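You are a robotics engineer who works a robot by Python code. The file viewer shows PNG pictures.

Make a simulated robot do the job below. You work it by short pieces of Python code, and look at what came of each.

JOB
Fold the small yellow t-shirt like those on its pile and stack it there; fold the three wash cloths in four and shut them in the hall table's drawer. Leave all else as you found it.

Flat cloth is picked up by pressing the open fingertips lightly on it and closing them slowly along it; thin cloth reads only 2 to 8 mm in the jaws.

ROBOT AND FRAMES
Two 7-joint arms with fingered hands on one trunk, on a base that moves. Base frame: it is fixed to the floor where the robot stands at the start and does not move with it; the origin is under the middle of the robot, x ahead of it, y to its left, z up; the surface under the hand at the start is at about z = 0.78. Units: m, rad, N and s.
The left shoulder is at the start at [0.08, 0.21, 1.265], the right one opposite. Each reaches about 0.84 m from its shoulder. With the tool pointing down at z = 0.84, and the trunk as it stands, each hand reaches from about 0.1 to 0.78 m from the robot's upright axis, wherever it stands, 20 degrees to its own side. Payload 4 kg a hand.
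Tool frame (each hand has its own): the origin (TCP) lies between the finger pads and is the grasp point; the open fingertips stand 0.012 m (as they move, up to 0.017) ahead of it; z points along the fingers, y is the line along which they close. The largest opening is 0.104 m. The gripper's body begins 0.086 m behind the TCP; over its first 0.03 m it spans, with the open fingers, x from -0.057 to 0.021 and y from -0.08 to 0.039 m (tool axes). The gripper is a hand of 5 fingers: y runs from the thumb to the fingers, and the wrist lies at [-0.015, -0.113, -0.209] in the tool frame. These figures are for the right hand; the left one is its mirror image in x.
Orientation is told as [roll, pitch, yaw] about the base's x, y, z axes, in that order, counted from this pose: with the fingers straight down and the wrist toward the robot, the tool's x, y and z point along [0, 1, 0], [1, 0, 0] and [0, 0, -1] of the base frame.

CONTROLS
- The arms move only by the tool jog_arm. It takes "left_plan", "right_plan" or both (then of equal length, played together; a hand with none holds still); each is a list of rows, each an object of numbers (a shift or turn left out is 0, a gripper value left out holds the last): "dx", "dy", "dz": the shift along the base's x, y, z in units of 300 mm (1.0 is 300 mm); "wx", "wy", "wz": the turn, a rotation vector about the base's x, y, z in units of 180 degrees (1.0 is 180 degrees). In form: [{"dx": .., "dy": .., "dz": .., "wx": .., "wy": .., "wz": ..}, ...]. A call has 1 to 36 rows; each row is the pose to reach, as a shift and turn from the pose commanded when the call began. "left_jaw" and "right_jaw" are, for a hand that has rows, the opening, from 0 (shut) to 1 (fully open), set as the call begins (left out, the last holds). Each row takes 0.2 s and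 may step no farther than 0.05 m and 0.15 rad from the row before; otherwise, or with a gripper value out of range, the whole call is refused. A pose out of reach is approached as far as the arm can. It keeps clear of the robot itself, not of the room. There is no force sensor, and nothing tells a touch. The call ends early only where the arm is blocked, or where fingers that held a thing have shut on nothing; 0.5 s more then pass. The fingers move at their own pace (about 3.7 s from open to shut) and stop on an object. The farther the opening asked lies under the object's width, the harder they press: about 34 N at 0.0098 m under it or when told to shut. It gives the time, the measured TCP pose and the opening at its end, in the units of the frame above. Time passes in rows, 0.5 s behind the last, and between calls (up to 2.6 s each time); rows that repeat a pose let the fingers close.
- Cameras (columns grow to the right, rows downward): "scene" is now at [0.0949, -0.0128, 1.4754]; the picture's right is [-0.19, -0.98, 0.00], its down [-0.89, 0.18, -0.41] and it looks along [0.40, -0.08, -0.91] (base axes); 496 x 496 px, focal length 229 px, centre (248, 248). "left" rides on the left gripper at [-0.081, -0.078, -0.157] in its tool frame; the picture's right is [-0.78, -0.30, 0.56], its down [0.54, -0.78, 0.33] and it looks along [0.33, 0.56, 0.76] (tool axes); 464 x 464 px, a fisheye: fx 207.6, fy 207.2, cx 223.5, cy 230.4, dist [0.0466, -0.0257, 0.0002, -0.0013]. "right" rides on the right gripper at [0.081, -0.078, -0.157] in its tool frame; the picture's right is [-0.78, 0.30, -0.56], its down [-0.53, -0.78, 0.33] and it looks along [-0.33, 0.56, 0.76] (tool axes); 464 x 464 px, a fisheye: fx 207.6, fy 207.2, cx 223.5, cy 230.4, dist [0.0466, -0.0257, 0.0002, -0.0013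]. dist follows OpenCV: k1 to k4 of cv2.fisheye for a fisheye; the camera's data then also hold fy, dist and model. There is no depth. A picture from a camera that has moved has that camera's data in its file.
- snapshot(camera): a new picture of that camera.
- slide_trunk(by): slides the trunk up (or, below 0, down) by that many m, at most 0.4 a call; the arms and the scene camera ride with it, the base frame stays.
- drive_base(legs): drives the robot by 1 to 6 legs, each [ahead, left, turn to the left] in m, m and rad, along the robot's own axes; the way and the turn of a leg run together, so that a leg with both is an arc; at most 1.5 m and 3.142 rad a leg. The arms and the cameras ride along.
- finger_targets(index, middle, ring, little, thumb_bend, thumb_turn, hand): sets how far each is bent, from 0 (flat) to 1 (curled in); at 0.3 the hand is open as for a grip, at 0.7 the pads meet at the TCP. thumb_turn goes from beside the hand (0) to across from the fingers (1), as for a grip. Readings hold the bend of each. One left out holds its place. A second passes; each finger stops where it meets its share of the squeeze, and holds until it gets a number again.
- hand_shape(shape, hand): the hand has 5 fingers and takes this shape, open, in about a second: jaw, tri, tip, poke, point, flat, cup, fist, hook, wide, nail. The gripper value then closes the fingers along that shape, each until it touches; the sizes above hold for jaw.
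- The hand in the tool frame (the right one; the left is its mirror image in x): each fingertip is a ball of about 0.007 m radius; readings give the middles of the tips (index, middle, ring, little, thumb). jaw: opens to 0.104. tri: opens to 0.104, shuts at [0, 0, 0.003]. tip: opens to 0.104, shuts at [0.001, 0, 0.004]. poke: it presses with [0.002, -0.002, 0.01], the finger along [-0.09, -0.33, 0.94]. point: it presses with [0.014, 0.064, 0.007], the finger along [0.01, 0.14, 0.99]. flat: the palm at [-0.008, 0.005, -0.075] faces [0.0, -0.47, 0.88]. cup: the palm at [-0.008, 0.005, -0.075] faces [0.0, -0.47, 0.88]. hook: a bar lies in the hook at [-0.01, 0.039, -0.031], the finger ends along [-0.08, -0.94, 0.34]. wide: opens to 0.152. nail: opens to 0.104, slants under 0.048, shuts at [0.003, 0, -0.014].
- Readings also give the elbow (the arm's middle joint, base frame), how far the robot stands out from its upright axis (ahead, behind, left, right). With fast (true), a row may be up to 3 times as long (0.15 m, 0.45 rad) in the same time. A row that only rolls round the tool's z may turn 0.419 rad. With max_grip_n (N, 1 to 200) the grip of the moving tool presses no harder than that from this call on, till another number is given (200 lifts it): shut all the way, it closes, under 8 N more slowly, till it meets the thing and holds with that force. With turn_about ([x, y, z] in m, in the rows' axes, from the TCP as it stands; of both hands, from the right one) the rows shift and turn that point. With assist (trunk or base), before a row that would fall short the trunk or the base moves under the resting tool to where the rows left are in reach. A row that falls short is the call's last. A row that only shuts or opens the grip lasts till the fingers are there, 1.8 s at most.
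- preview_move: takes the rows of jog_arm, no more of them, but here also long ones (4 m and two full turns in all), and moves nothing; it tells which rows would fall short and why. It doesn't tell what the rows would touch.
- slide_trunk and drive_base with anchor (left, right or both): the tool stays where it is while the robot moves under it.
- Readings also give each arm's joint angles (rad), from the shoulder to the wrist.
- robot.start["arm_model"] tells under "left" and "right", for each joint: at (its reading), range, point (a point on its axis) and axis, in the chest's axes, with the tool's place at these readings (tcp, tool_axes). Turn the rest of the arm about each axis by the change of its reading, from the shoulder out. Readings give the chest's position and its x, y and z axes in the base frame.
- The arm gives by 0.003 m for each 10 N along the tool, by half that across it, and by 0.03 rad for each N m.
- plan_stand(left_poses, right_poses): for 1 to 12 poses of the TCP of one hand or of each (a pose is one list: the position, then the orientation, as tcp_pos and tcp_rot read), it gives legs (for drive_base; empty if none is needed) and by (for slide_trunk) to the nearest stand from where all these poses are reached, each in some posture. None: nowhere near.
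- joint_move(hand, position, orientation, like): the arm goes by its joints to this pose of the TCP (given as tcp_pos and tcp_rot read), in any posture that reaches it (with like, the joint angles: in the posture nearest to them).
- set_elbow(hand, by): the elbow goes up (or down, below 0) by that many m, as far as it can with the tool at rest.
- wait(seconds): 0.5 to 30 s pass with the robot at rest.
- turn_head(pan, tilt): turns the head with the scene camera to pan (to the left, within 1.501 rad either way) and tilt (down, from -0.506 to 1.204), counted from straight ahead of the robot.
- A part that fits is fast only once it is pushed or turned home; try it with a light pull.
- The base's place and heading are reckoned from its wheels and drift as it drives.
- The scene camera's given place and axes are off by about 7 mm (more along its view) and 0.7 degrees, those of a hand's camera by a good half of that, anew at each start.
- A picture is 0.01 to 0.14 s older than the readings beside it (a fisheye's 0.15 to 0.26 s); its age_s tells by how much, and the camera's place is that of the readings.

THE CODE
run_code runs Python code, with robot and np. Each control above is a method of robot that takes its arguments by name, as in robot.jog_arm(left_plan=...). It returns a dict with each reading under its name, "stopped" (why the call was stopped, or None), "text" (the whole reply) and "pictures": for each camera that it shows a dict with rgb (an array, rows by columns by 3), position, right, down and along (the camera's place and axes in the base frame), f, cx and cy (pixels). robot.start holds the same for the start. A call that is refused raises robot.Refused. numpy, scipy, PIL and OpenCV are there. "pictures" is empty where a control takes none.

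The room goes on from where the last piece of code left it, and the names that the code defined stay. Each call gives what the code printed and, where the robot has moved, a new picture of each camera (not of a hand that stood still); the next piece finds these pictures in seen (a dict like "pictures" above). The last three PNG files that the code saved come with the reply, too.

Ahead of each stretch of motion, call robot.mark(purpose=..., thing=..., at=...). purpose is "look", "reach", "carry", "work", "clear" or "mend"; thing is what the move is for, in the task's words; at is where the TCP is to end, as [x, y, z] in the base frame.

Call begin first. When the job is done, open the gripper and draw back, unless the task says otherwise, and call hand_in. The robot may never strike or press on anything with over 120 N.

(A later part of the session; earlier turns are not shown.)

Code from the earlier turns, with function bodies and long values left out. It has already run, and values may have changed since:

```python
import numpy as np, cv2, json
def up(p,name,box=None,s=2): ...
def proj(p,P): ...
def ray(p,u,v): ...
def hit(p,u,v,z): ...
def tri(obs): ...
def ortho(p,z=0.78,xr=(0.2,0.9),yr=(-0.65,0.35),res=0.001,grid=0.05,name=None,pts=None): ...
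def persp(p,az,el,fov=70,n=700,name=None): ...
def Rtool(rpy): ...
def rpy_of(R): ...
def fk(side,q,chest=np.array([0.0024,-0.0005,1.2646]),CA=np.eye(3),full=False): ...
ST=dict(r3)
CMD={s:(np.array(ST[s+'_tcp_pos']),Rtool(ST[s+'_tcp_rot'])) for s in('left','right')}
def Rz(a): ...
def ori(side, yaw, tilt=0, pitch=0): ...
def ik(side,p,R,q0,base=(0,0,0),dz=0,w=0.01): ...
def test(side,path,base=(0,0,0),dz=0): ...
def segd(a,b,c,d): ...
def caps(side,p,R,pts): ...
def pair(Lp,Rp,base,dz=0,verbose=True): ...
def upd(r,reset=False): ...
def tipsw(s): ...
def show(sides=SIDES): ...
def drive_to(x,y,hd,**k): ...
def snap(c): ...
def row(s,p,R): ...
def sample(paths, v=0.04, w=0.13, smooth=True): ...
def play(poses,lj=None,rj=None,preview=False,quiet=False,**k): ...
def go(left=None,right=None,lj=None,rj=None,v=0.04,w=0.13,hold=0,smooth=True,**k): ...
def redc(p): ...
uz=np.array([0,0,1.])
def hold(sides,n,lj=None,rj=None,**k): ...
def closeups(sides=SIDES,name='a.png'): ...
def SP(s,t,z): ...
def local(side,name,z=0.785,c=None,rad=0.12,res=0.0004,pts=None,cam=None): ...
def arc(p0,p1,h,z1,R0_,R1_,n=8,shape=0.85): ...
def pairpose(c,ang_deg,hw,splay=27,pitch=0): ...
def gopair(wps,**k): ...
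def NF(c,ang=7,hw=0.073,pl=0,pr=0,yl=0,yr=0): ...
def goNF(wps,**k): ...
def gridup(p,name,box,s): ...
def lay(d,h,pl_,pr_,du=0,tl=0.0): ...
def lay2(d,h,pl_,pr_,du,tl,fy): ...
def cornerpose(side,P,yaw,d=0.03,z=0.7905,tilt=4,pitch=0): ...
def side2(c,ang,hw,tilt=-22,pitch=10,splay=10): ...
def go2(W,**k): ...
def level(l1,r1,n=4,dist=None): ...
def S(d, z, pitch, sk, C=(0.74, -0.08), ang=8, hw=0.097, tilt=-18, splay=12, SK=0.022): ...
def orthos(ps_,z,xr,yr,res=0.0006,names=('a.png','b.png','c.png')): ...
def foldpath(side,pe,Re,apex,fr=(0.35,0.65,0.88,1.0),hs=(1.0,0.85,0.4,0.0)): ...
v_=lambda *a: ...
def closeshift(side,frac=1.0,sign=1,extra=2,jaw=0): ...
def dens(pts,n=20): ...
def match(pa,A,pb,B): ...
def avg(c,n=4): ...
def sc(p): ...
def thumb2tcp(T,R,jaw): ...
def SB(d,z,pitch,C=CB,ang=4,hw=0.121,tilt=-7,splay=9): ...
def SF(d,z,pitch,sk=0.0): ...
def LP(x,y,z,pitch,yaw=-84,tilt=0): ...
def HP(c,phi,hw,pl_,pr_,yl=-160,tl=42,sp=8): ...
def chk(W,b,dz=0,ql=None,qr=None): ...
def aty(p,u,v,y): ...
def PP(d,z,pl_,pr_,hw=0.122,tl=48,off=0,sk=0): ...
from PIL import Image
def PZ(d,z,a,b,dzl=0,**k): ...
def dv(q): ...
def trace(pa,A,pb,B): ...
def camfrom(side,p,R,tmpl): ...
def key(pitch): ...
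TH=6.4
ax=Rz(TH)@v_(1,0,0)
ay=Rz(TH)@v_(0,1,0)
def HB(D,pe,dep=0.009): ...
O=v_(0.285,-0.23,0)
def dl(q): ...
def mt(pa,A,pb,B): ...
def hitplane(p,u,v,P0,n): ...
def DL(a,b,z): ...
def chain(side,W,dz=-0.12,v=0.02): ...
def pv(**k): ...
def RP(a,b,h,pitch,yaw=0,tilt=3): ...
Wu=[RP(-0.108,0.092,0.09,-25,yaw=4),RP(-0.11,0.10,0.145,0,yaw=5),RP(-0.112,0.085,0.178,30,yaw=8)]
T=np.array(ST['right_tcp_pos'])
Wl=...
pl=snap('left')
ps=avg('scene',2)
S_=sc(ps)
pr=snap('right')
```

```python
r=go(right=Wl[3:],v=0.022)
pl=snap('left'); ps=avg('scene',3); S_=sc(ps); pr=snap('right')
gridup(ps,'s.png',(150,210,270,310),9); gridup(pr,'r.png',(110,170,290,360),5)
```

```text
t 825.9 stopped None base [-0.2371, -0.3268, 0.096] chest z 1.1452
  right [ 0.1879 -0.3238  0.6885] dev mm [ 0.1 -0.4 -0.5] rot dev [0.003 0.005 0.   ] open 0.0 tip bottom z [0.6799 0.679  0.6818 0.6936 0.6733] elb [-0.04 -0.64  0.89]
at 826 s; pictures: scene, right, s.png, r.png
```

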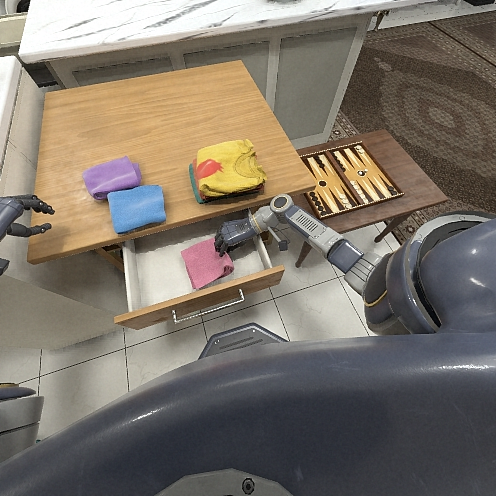

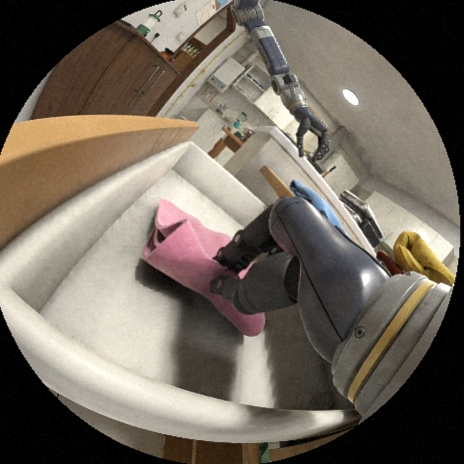

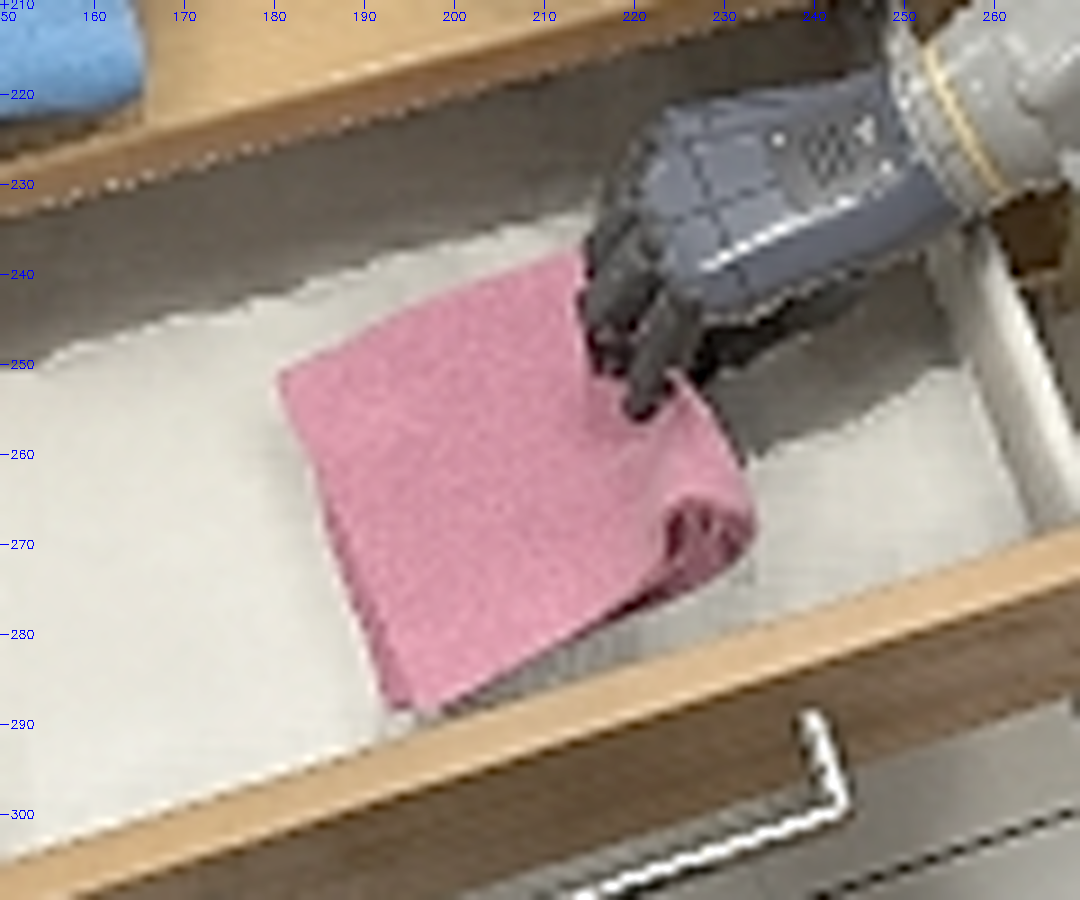

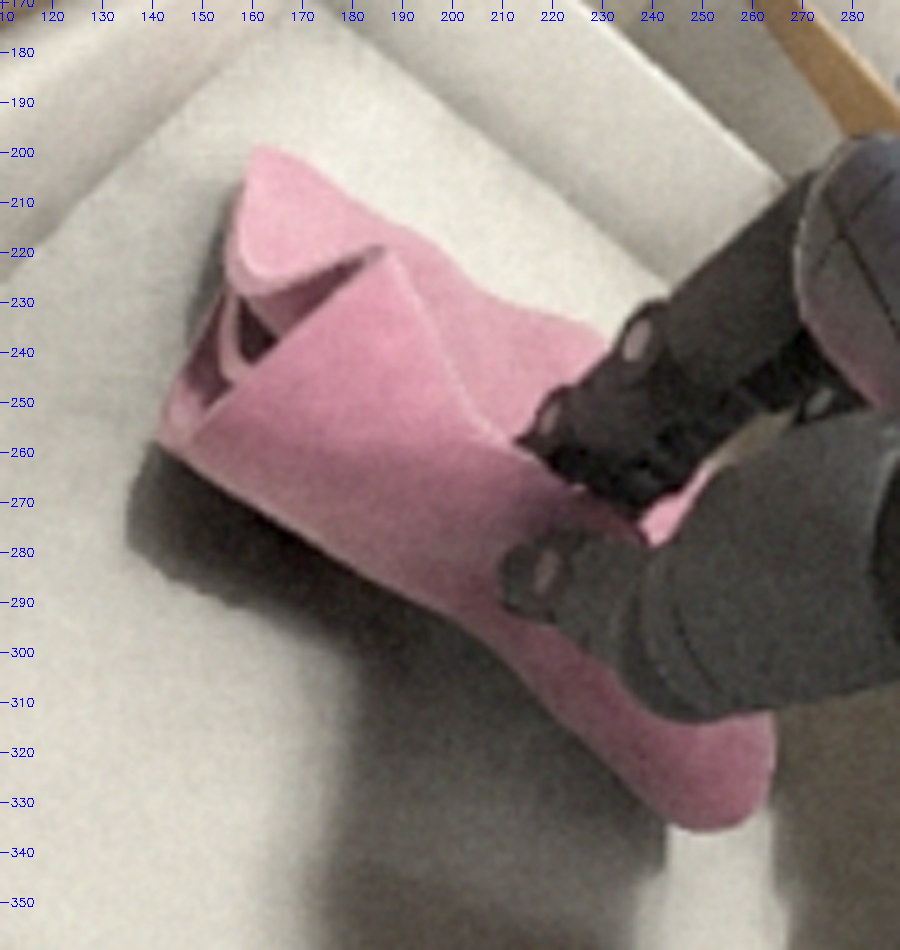

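```python
def mt2(pa,A,pb,B):
    B=dens(B); out=[]
    for r_ in A:
        res=[(tri([(pa,*r_),(pb,*l_)])) for l_ in B]
        k=int(np.argmin([x[1][0] for x in res])); out.append(res[k][0]); print(r_,B[k].round(1),dl(res[k][0]),res[k][1])
    out=np.array(out); print('len',np.linalg.norm(np.diff(out,axis=0),axis=1).sum().round(3))
for nm,a,b in [('apex',(186,219),(225,265.3)),('top corner',(161,199),(197,289)),('top bend',(158,225),(222,273.5)),('bot bulge',(147,256),(233.3,267.5)),('bot low',(142,256),(231,272))]:
    X,e=tri([(pr,*a),(S_,*b)]); print(nm,dl(X),e)
for uv in [(142,256),(146,246),(151,236),(155,228)]: print(uv,dl(hit(pr,*uv,0.649)))
for uv in [(231,272.5),(226,276),(220,278),(214,280.3)]: print(uv,dl(hit(S_,*uv,0.649)))
for uv in [(180.5,251.5),(192.5,288.3),(197,289),(213,237.5)]: print(uv,dl(hit(S_,*uv,0.66)))
im=cv2.resize(avg('right',6)['rgb'][185:290,125:205],None,fx=9,fy=9,interpolation=cv2.INTER_CUBIC); Image.fromarray(im).save('r.png')
im=cv2.resize(avg('scene',8)['rgb'][232:296,172:240],None,fx=14,fy=14,interpolation=cv2.INTER_CUBIC).astype(float); im=np.clip((im-60)*1.5,0,255).astype(np.uint8); Image.fromarray(im).save('s.png')
```

```text
apex [-0.162 -0.08   0.704] [0.0002, 0.0002]
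top corner [-0.19   0.025  0.653] [0.0002, 0.0002]
top bend [-0.174 -0.064  0.674] [0.0016, 0.0016]
bot bulge [-0.167 -0.105  0.671] [0.0037, 0.0037]
bot low [-0.171 -0.094  0.656] [0.0011, 0.0011]
(142, 256) [-0.171 -0.086  0.649]
(146, 246) [-0.173 -0.07   0.649]
(151, 236) [-0.174 -0.052  0.649]
(155, 228) [-0.175 -0.035  0.649]
(231, 272.5) [-0.169 -0.093  0.649]
(226, 276) [-0.175 -0.074  0.649]
(220, 278) [-0.176 -0.054  0.649]
(214, 280.3) [-0.178 -0.034  0.649]
(180.5, 251.5) [-0.048  0.049  0.66 ]
(192.5, 288.3) [-0.186  0.037  0.66 ]
(197, 289) [-0.193  0.024  0.66 ]
(213, 237.5) [-0.028 -0.069  0.66 ]
at 826 s; pictures: r.png, s.png
```

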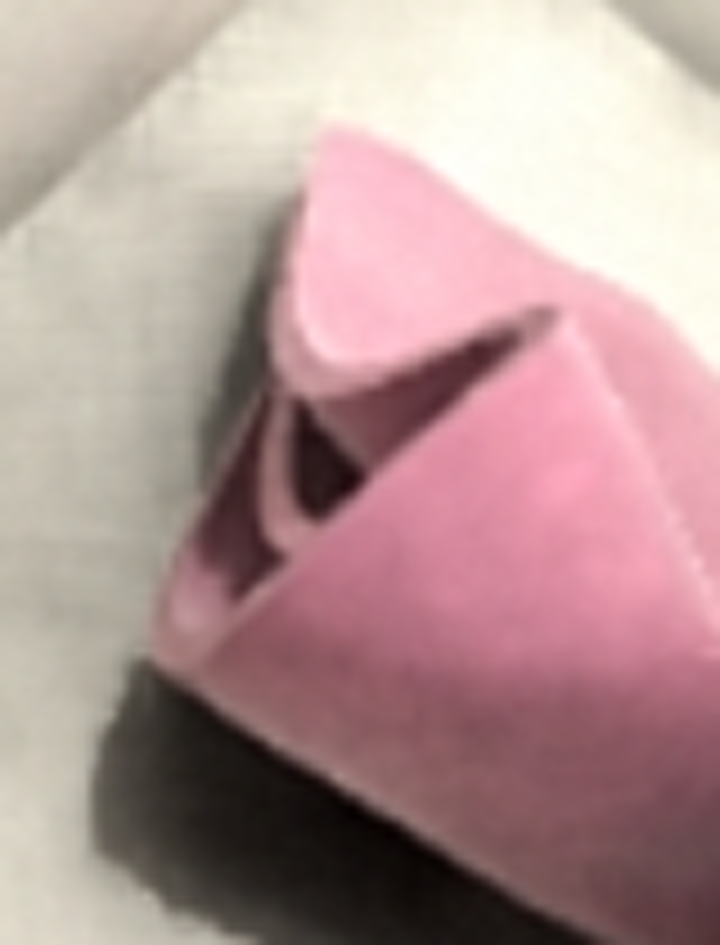

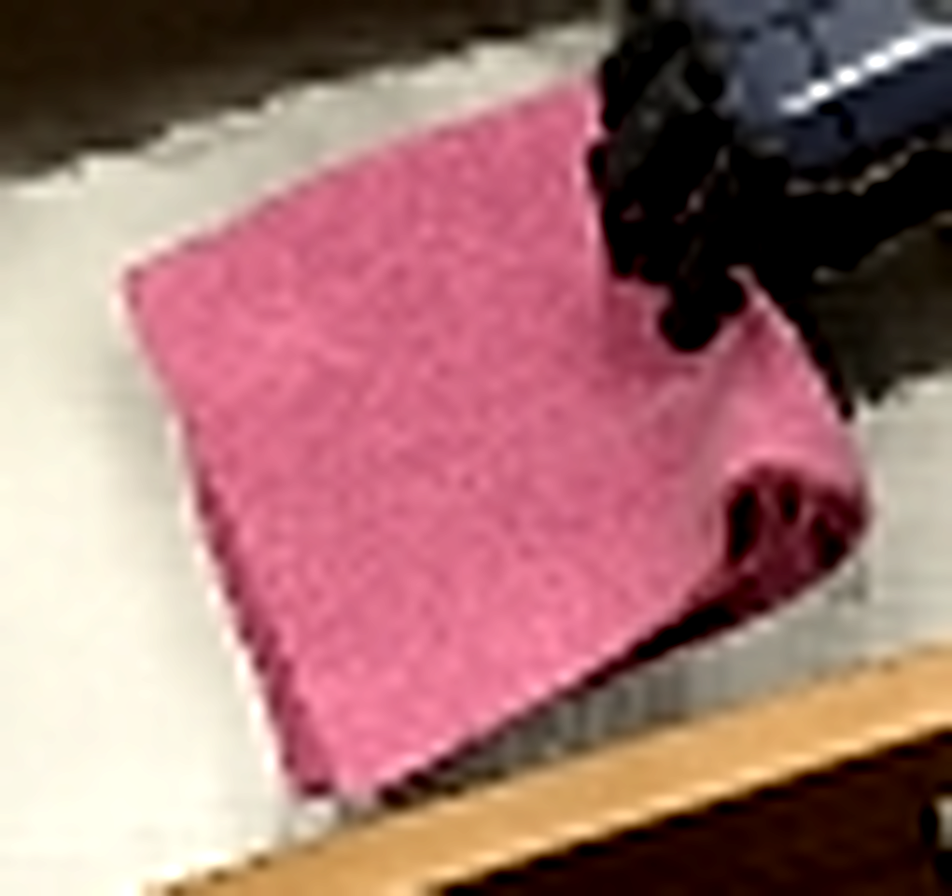

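```python
Rp,RR=CMD['right']; zt=RR[:,2]
Wc=[(Rp-0.025*zt-0.004*ay,RR),RP(-0.115,-0.112,0.10,22,yaw=3),RP(-0.135,-0.07,0.125,6,yaw=0)]
pv(right=Wc)
robot.mark(purpose='clear',thing='pink wash cloth',at=[float(x) for x in Wc[-1][0]])
hold(['right'],2,rj=0.42,quiet=True)
r=go(right=Wc,v=0.025)
pl=snap('left'); ps=avg('scene',3); S_=sc(ps); pr=avg('right',2)
def dortho(p,z,name,ar=(-0.26,0.18),br=(-0.24,0.24),res=0.0005,pts=None):
    A,B=np.meshgrid(np.arange(ar[1],ar[0],-res),np.arange(br[1],br[0],-res),indexing='ij')
    P=O+A[...,None]*ax+B[...,None]*ay+z*uz
    uv=proj(p,P).astype(np.float32); im=cv2.remap(np.ascontiguousarray(p['rgb']),uv[...,0],uv[...,1],cv2.INTER_CUBIC); ov=im.copy()
    for a in np.arange(np.ceil(ar[0]/0.05)*0.05,ar[1],0.05):
        r_=int(round((ar[1]-a)/res)); cv2.line(ov,(0,r_),(im.shape[1],r_),(0,0,0),1); cv2.putText(im,'%.2f'%a,(2,r_-2),0,0.45,(0,0,255),1)
    for b in np.arange(np.ceil(br[0]/0.05)*0.05,br[1],0.05):
        c=int(round((br[1]-b)/res)); cv2.line(ov,(c,0),(c,im.shape[0]),(0,0,0),1); cv2.putText(im,'%.2f'%b,(c-16,14),0,0.45,(0,0,255),1)
    im=cv2.addWeighted(ov,0.25,im,0.75,0)
    if pts is not None:
        for q in pts:
            d=dl(q); cv2.circle(im,(int((br[1]-d[1])/res),int((ar[1]-d[0])/res)),5,(255,0,0),1)
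    Image.fromarray(im).save(name)
dortho(pr,0.657,'o.png'); gridup(ps,'s.png',(150,210,270,310),9); up(pr,'r.png')
```

```text
5 every row is in reach
t 828.9 stopped None base [-0.2371, -0.3268, 0.096] chest z 1.1453
  right [ 0.1592 -0.3142  0.7703] dev mm [0.6 0.4 0.3] rot dev [-0.     0.004  0.001] open 0.0451 tip bottom z [0.7629 0.7629 0.7673 0.781  0.7573] elb [-0.01 -0.68  0.92]
at 829 s; pictures: scene, right, o.png, s.png, r.png
```

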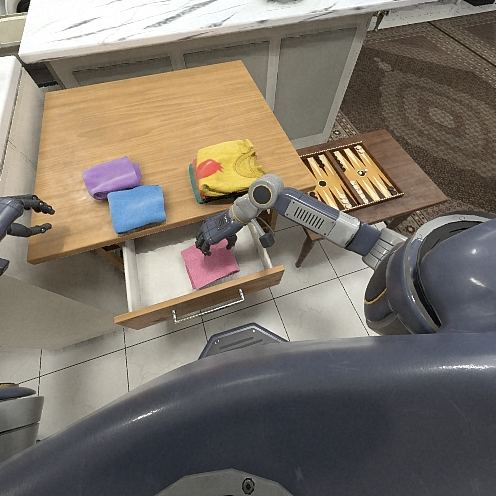

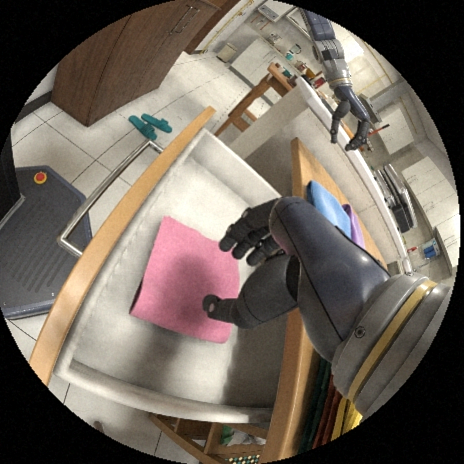

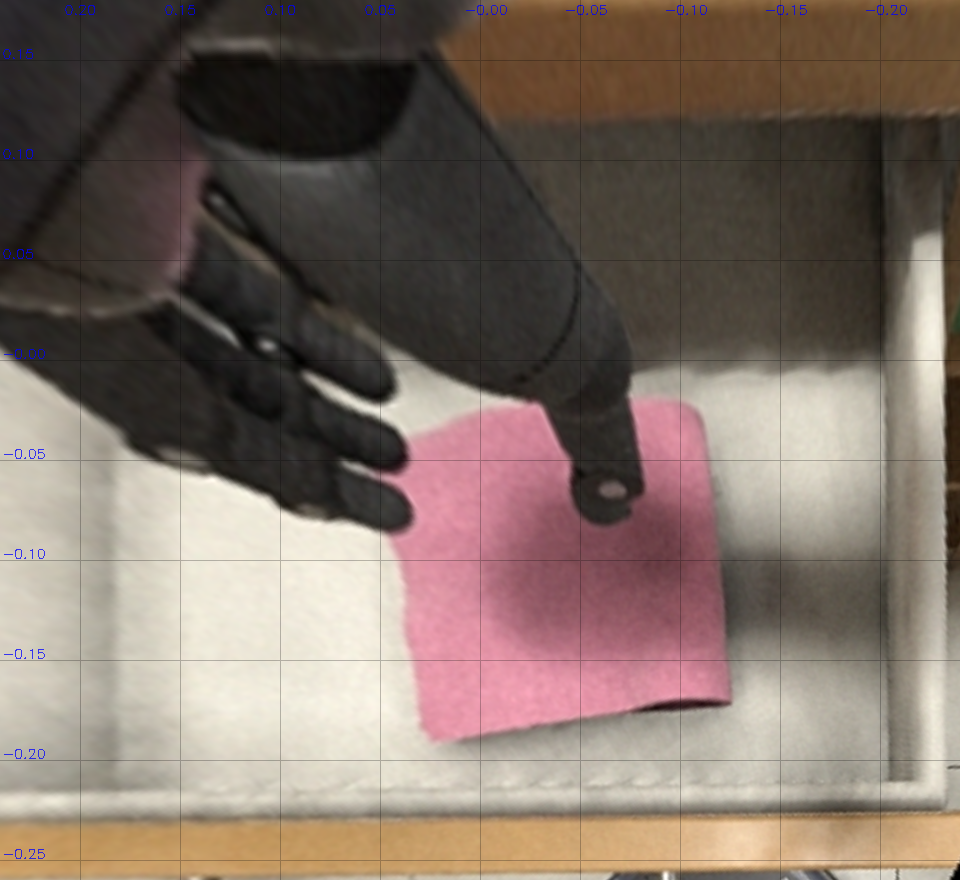

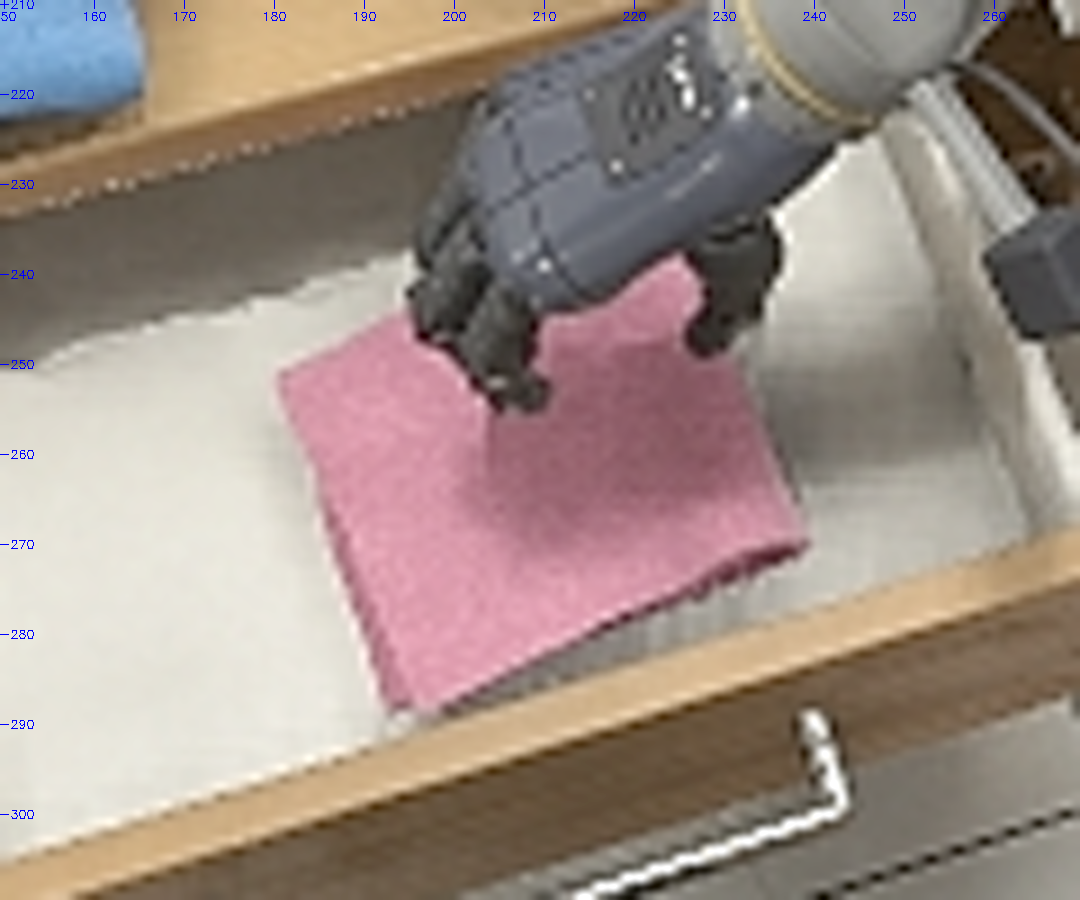

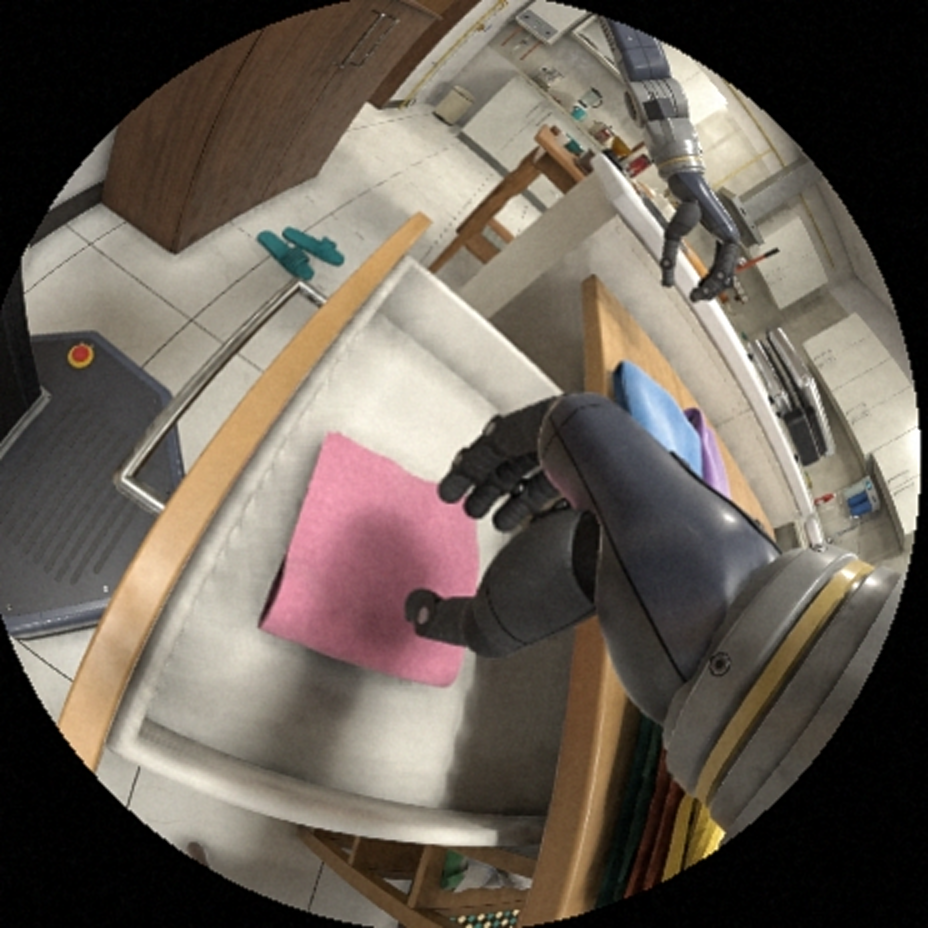

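```python
pl=avg('left',3)
dortho(S_,0.80,'s.png',ar=(-0.08,0.36),br=(-0.02,0.40))
dortho(pl,0.80,'l.png',ar=(-0.08,0.36),br=(-0.02,0.40))
gridup(pl,'l2.png',(215,150,410,260),5)
```

```text
at 829 s; pictures: s.png, l.png, l2.png
```

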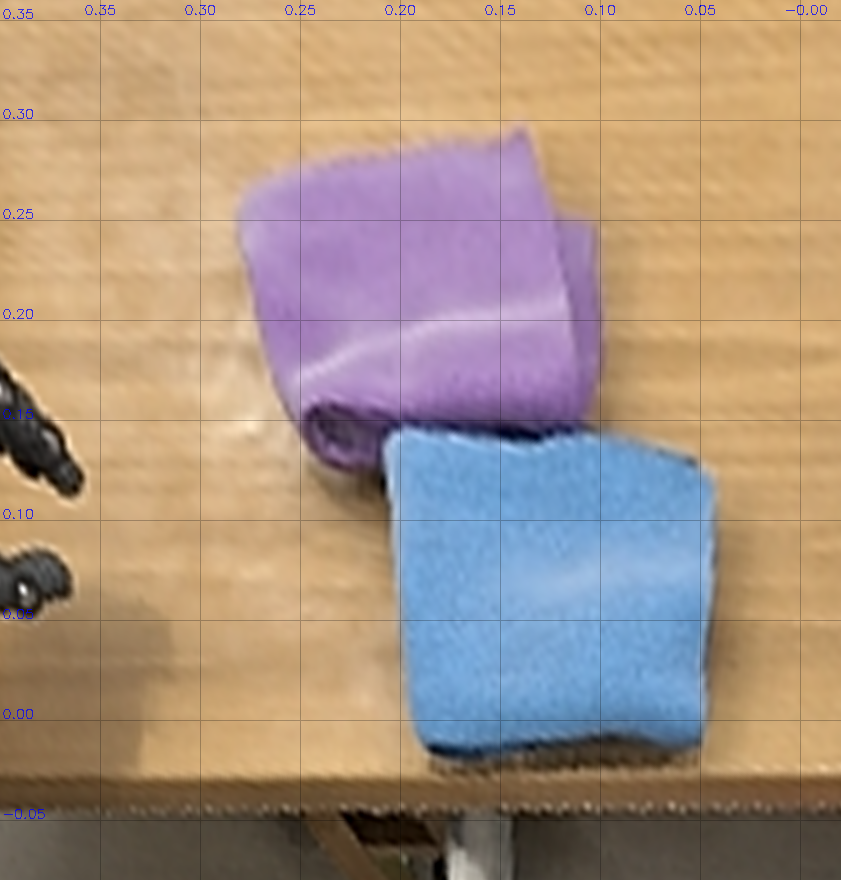

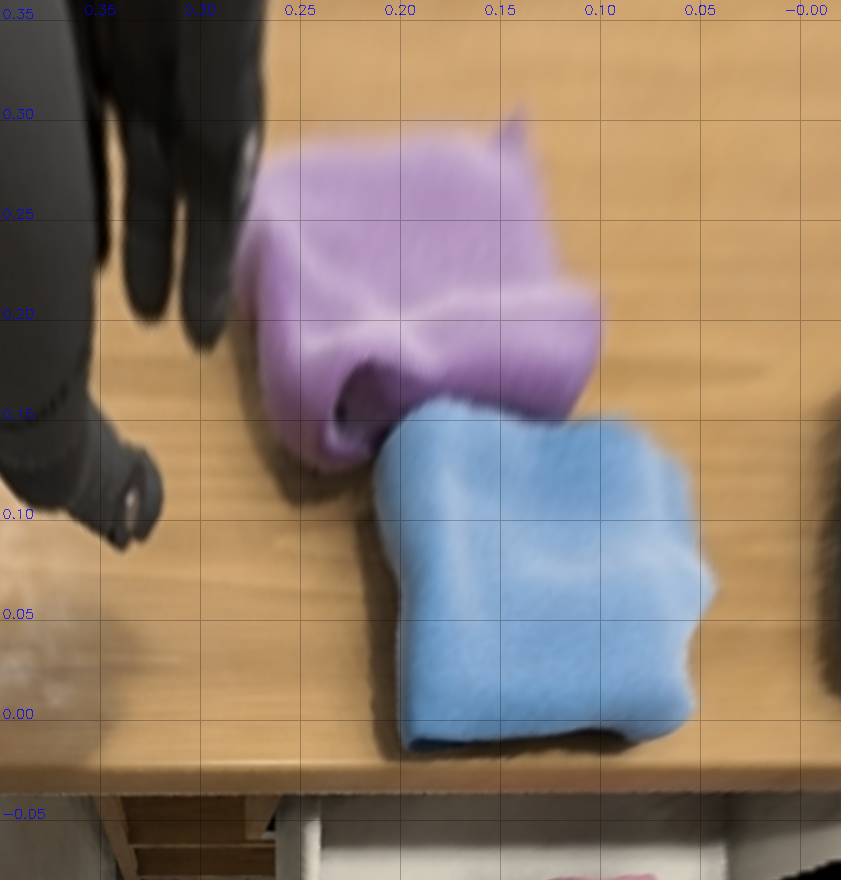

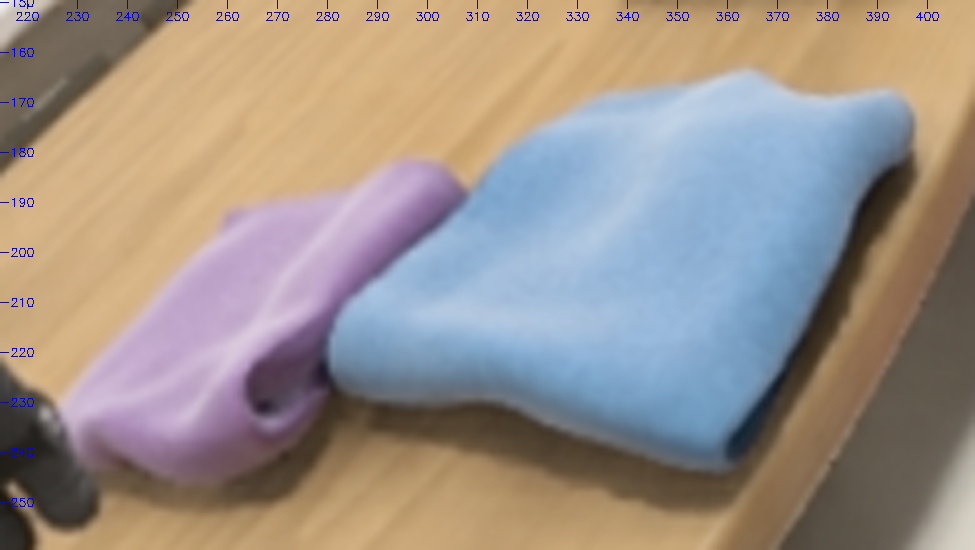

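```python
ZF=0.644
def RPt(a,b,h,tilt,yaw,pitch=0): return RP(a,b,h,pitch,yaw=yaw,tilt=tilt)
Rw=[RPt(-0.160,-0.055,0.07,4,5,2),RPt(-0.166,-0.05,0.0215,4,6,1)]
Rb=ori('left',TH,2,0)
Lw=[(DL(0.04,0.23,0.885),ori('left',-7,1,14)),(DL(0.06,0.135,0.875),Rb)]
Push=[RPt(-0.135,-0.05,0.0215,10,4.5,1),RPt(-0.085,-0.05,0.0215,20,2,1.5),RPt(-0.04,-0.05,0.0215,28,0,2)]
pv(left=Lw,right=Rw); pv(right=Rw+Push)
robot.mark(purpose='reach',thing='pink wash cloth',at=[float(x) for x in Rw[-1][0]])
r=go(left=Lw,right=Rw,lj=0.72,rj=0.62,v=[0.032,0.028])
pl=snap('left'); ps=snap('scene'); S_=sc(ps); pr=snap('right')
up(pr,'r.png'); 
tp=tipsw('left'); tp[:,2]=0.8
dortho(pl,0.80,'l.png',ar=(-0.08,0.36),br=(-0.02,0.40),pts=tp)
```

```text
6 every row is in reach
7 every row is in reach
t 831.5 stopped None base [-0.2371, -0.3268, 0.096] chest z 1.1451
  left [ 0.3302 -0.0898  0.8743] dev mm [ 0.6 -0.6 -0.7] rot dev [-0.004  0.002 -0.004] open 0.0746 tip bottom z [0.8631 0.8625 0.8675 0.8828 0.8649] elb [0.02 0.11 1.19]
  right [ 0.1261 -0.2983  0.6664] dev mm [ 0.5 -0.1  0.9] rot dev [-0.001 -0.002 -0.001] open 0.0629 tip bottom z [0.6558 0.6565 0.6626 0.6757 0.6553] elb [-0.02 -0.66  0.9 ]
at 832 s; pictures: scene, right, left, r.png, l.png
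```

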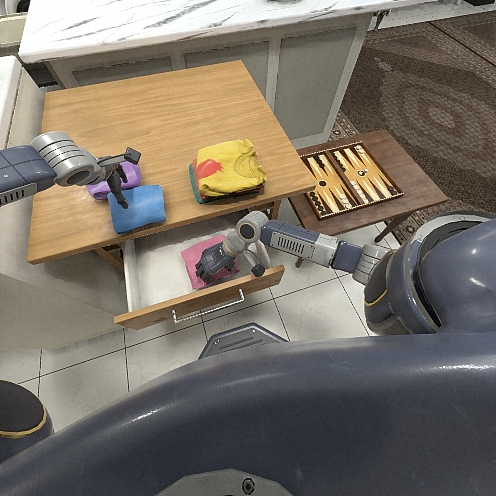

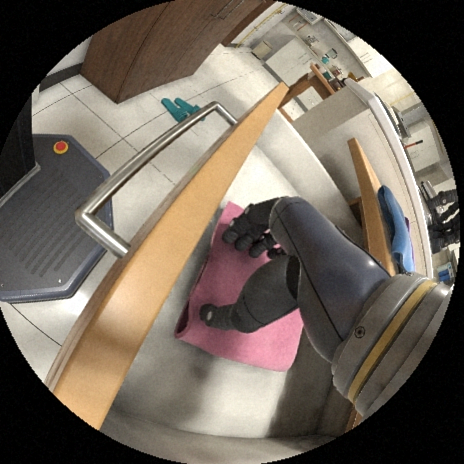

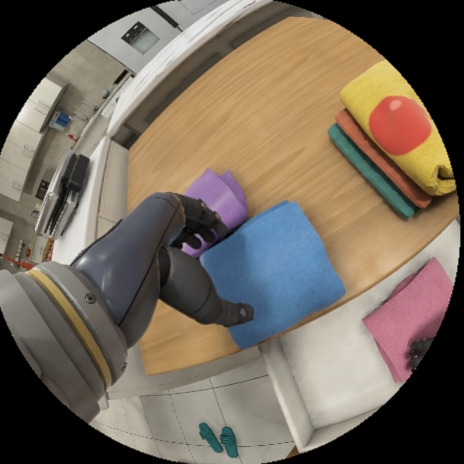

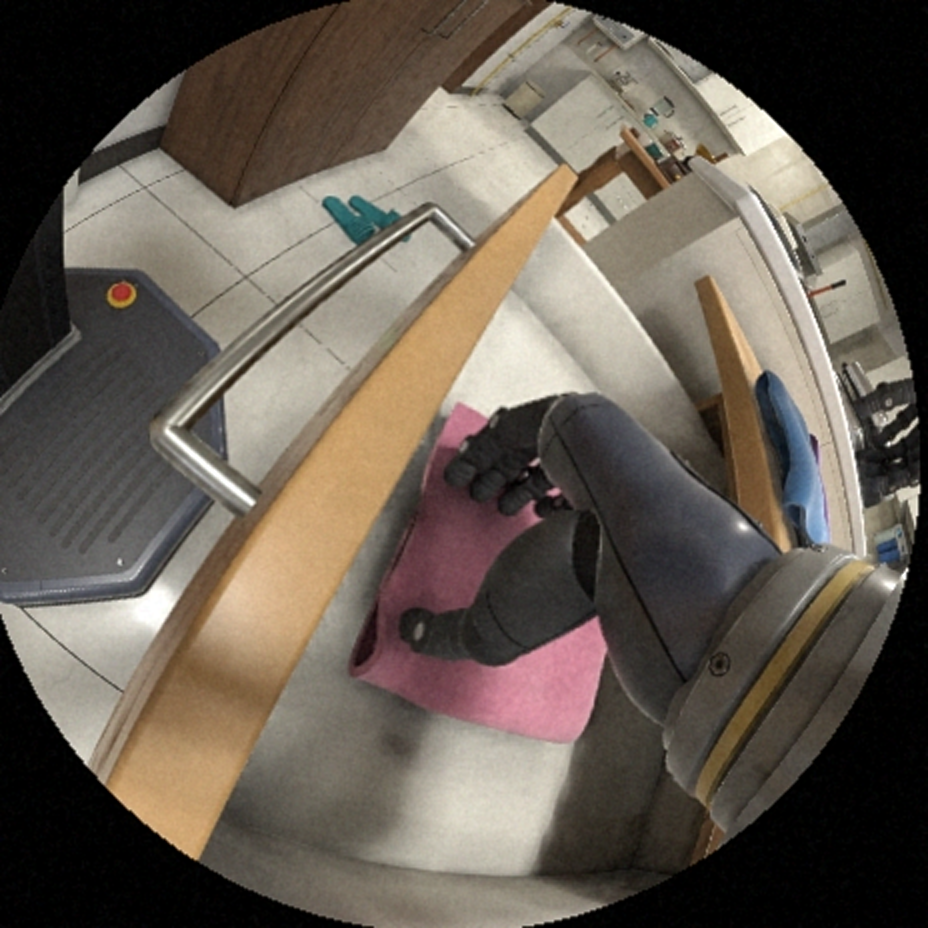

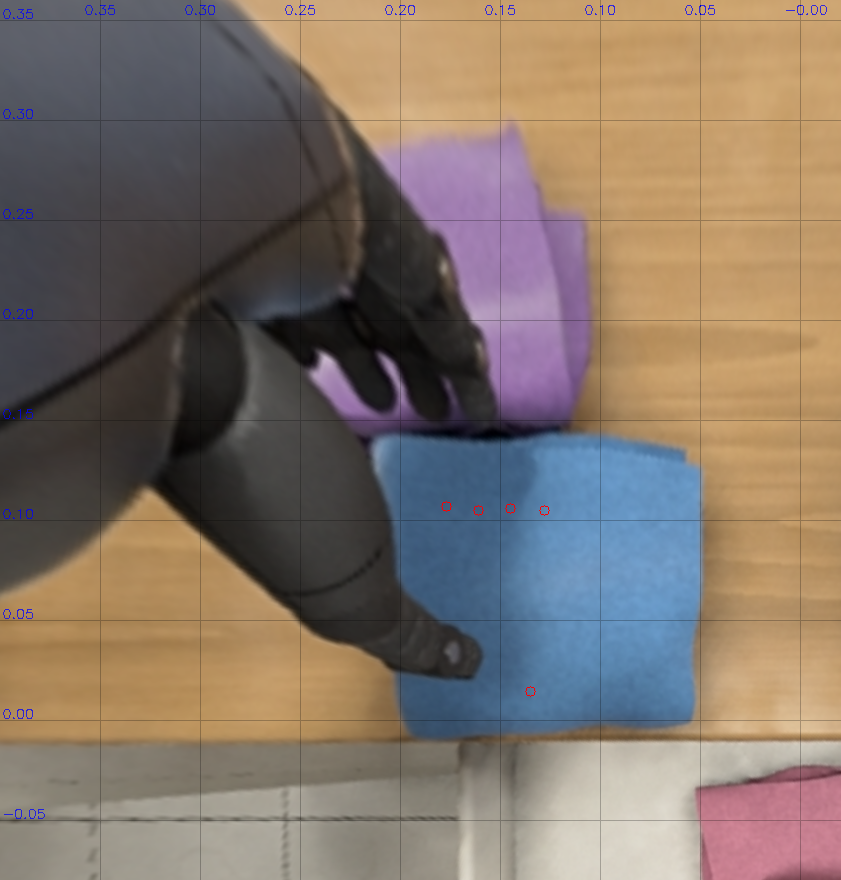

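```python
Push=[RPt(-0.15,-0.05,0.0198,7,5,1),RPt(-0.115,-0.05,0.0198,14,3.5,1.2)]
robot.mark(purpose='carry',thing='pink wash cloth',at=[float(x) for x in DL(-0.043,-0.05,0.664)])
r=go(right=Push,v=0.018,w=0.08)
pl=snap('left'); pr=snap('right')
up(pr,'r.png',(130,150,360,400),4); up(pl,'l.png',(330,220,464,400),5)
```

```text
t 832.7 stopped None base [-0.2371, -0.3268, 0.096] chest z 1.145
  right [ 0.176  -0.2925  0.6655] dev mm [-0.3  0.   1.7] rot dev [-0.004 -0.    -0.004] open 0.065 tip bottom z [0.6539 0.6584 0.6665 0.6818 0.6548] elb [-0.02 -0.65  0.9 ]
at 833 s; pictures: scene, right, r.png, l.png
```

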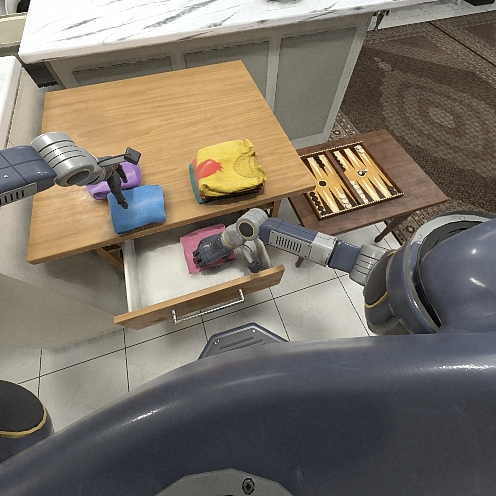

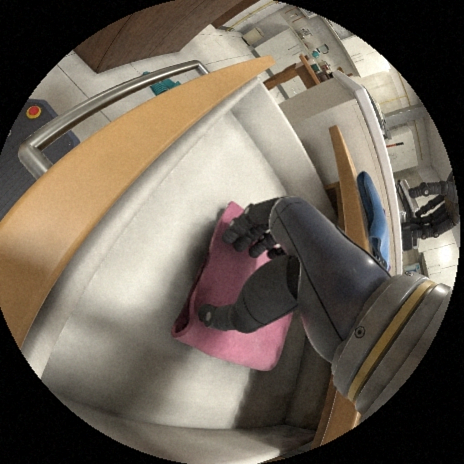

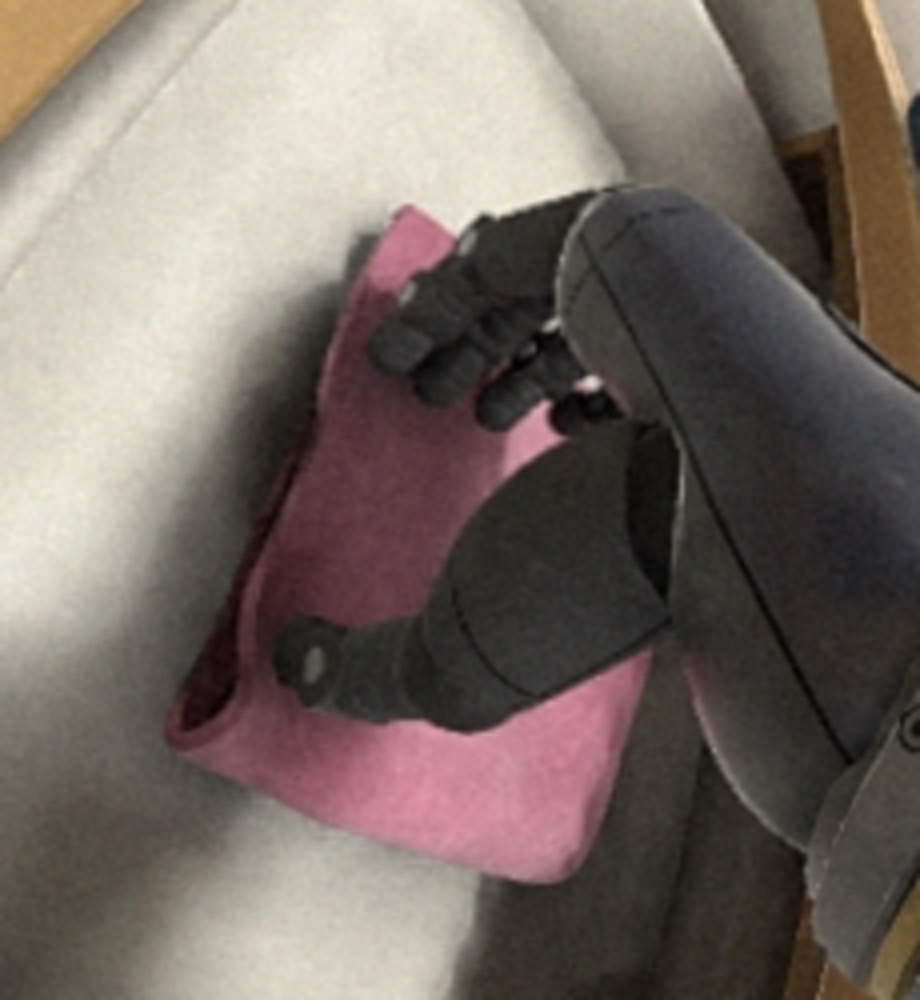

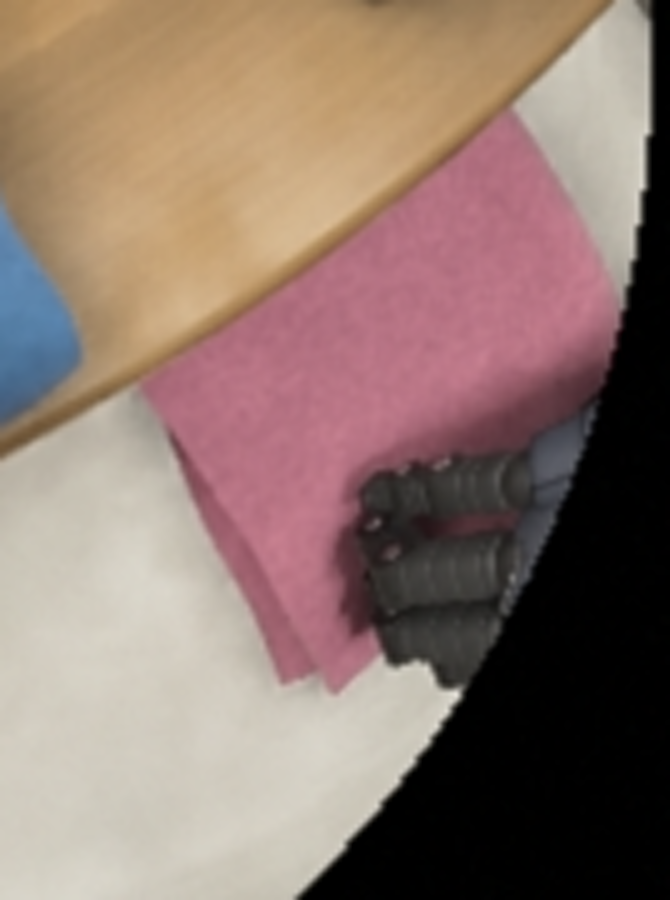

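```python
Push=[RPt(-0.08,-0.05,0.0203,21,1.5,1.6),RPt(-0.043,-0.05,0.0203,28,0,2)]
r=go(right=Push,v=0.018,w=0.08)
pr1=snap('right'); up(pr1,'r0.png')
Out=[RPt(-0.052,-0.05,0.042,26,0,2),RPt(-0.10,-0.07,0.09,17,0,4),RPt(-0.14,-0.17,0.16,6,-5,10),RPt(-0.17,-0.33,0.19,0,-15,22)]
pv(right=Out)
robot.mark(purpose='clear',thing='pink wash cloth',at=[float(x) for x in Out[-1][0]])
r=go(right=Out,v=[0.02,0.03,0.04,0.04])
pl=snap('left'); ps=avg('scene',2); S_=sc(ps); pr=snap('right')
dortho(S_,0.657,'s.png'); up(pr,'r.png')
```

```text
t 834.2 stopped None base [-0.2371, -0.3268, 0.096] chest z 1.1458
  right [ 0.2476 -0.2845  0.6647] dev mm [-0.2 -0.   0.4] rot dev [-0.005  0.001  0.001] open 0.0631 tip bottom z [0.6531 0.6604 0.6725 0.6901 0.6552] elb [-0.01 -0.64  0.9 ]
12 every row is in reach
t 837.5 stopped None base [-0.2371, -0.3268, 0.096] chest z 1.1458
  right [ 0.153  -0.5774  0.8335] dev mm [ 0.2 -0.5 -0.5] rot dev [-0.002  0.     0.   ] open 0.0629 tip bottom z [0.838  0.8373 0.8417 0.8538 0.8088] elb [-0.16 -0.75  0.95]
at 838 s; pictures: scene, right, r0.png, s.png, r.png
```

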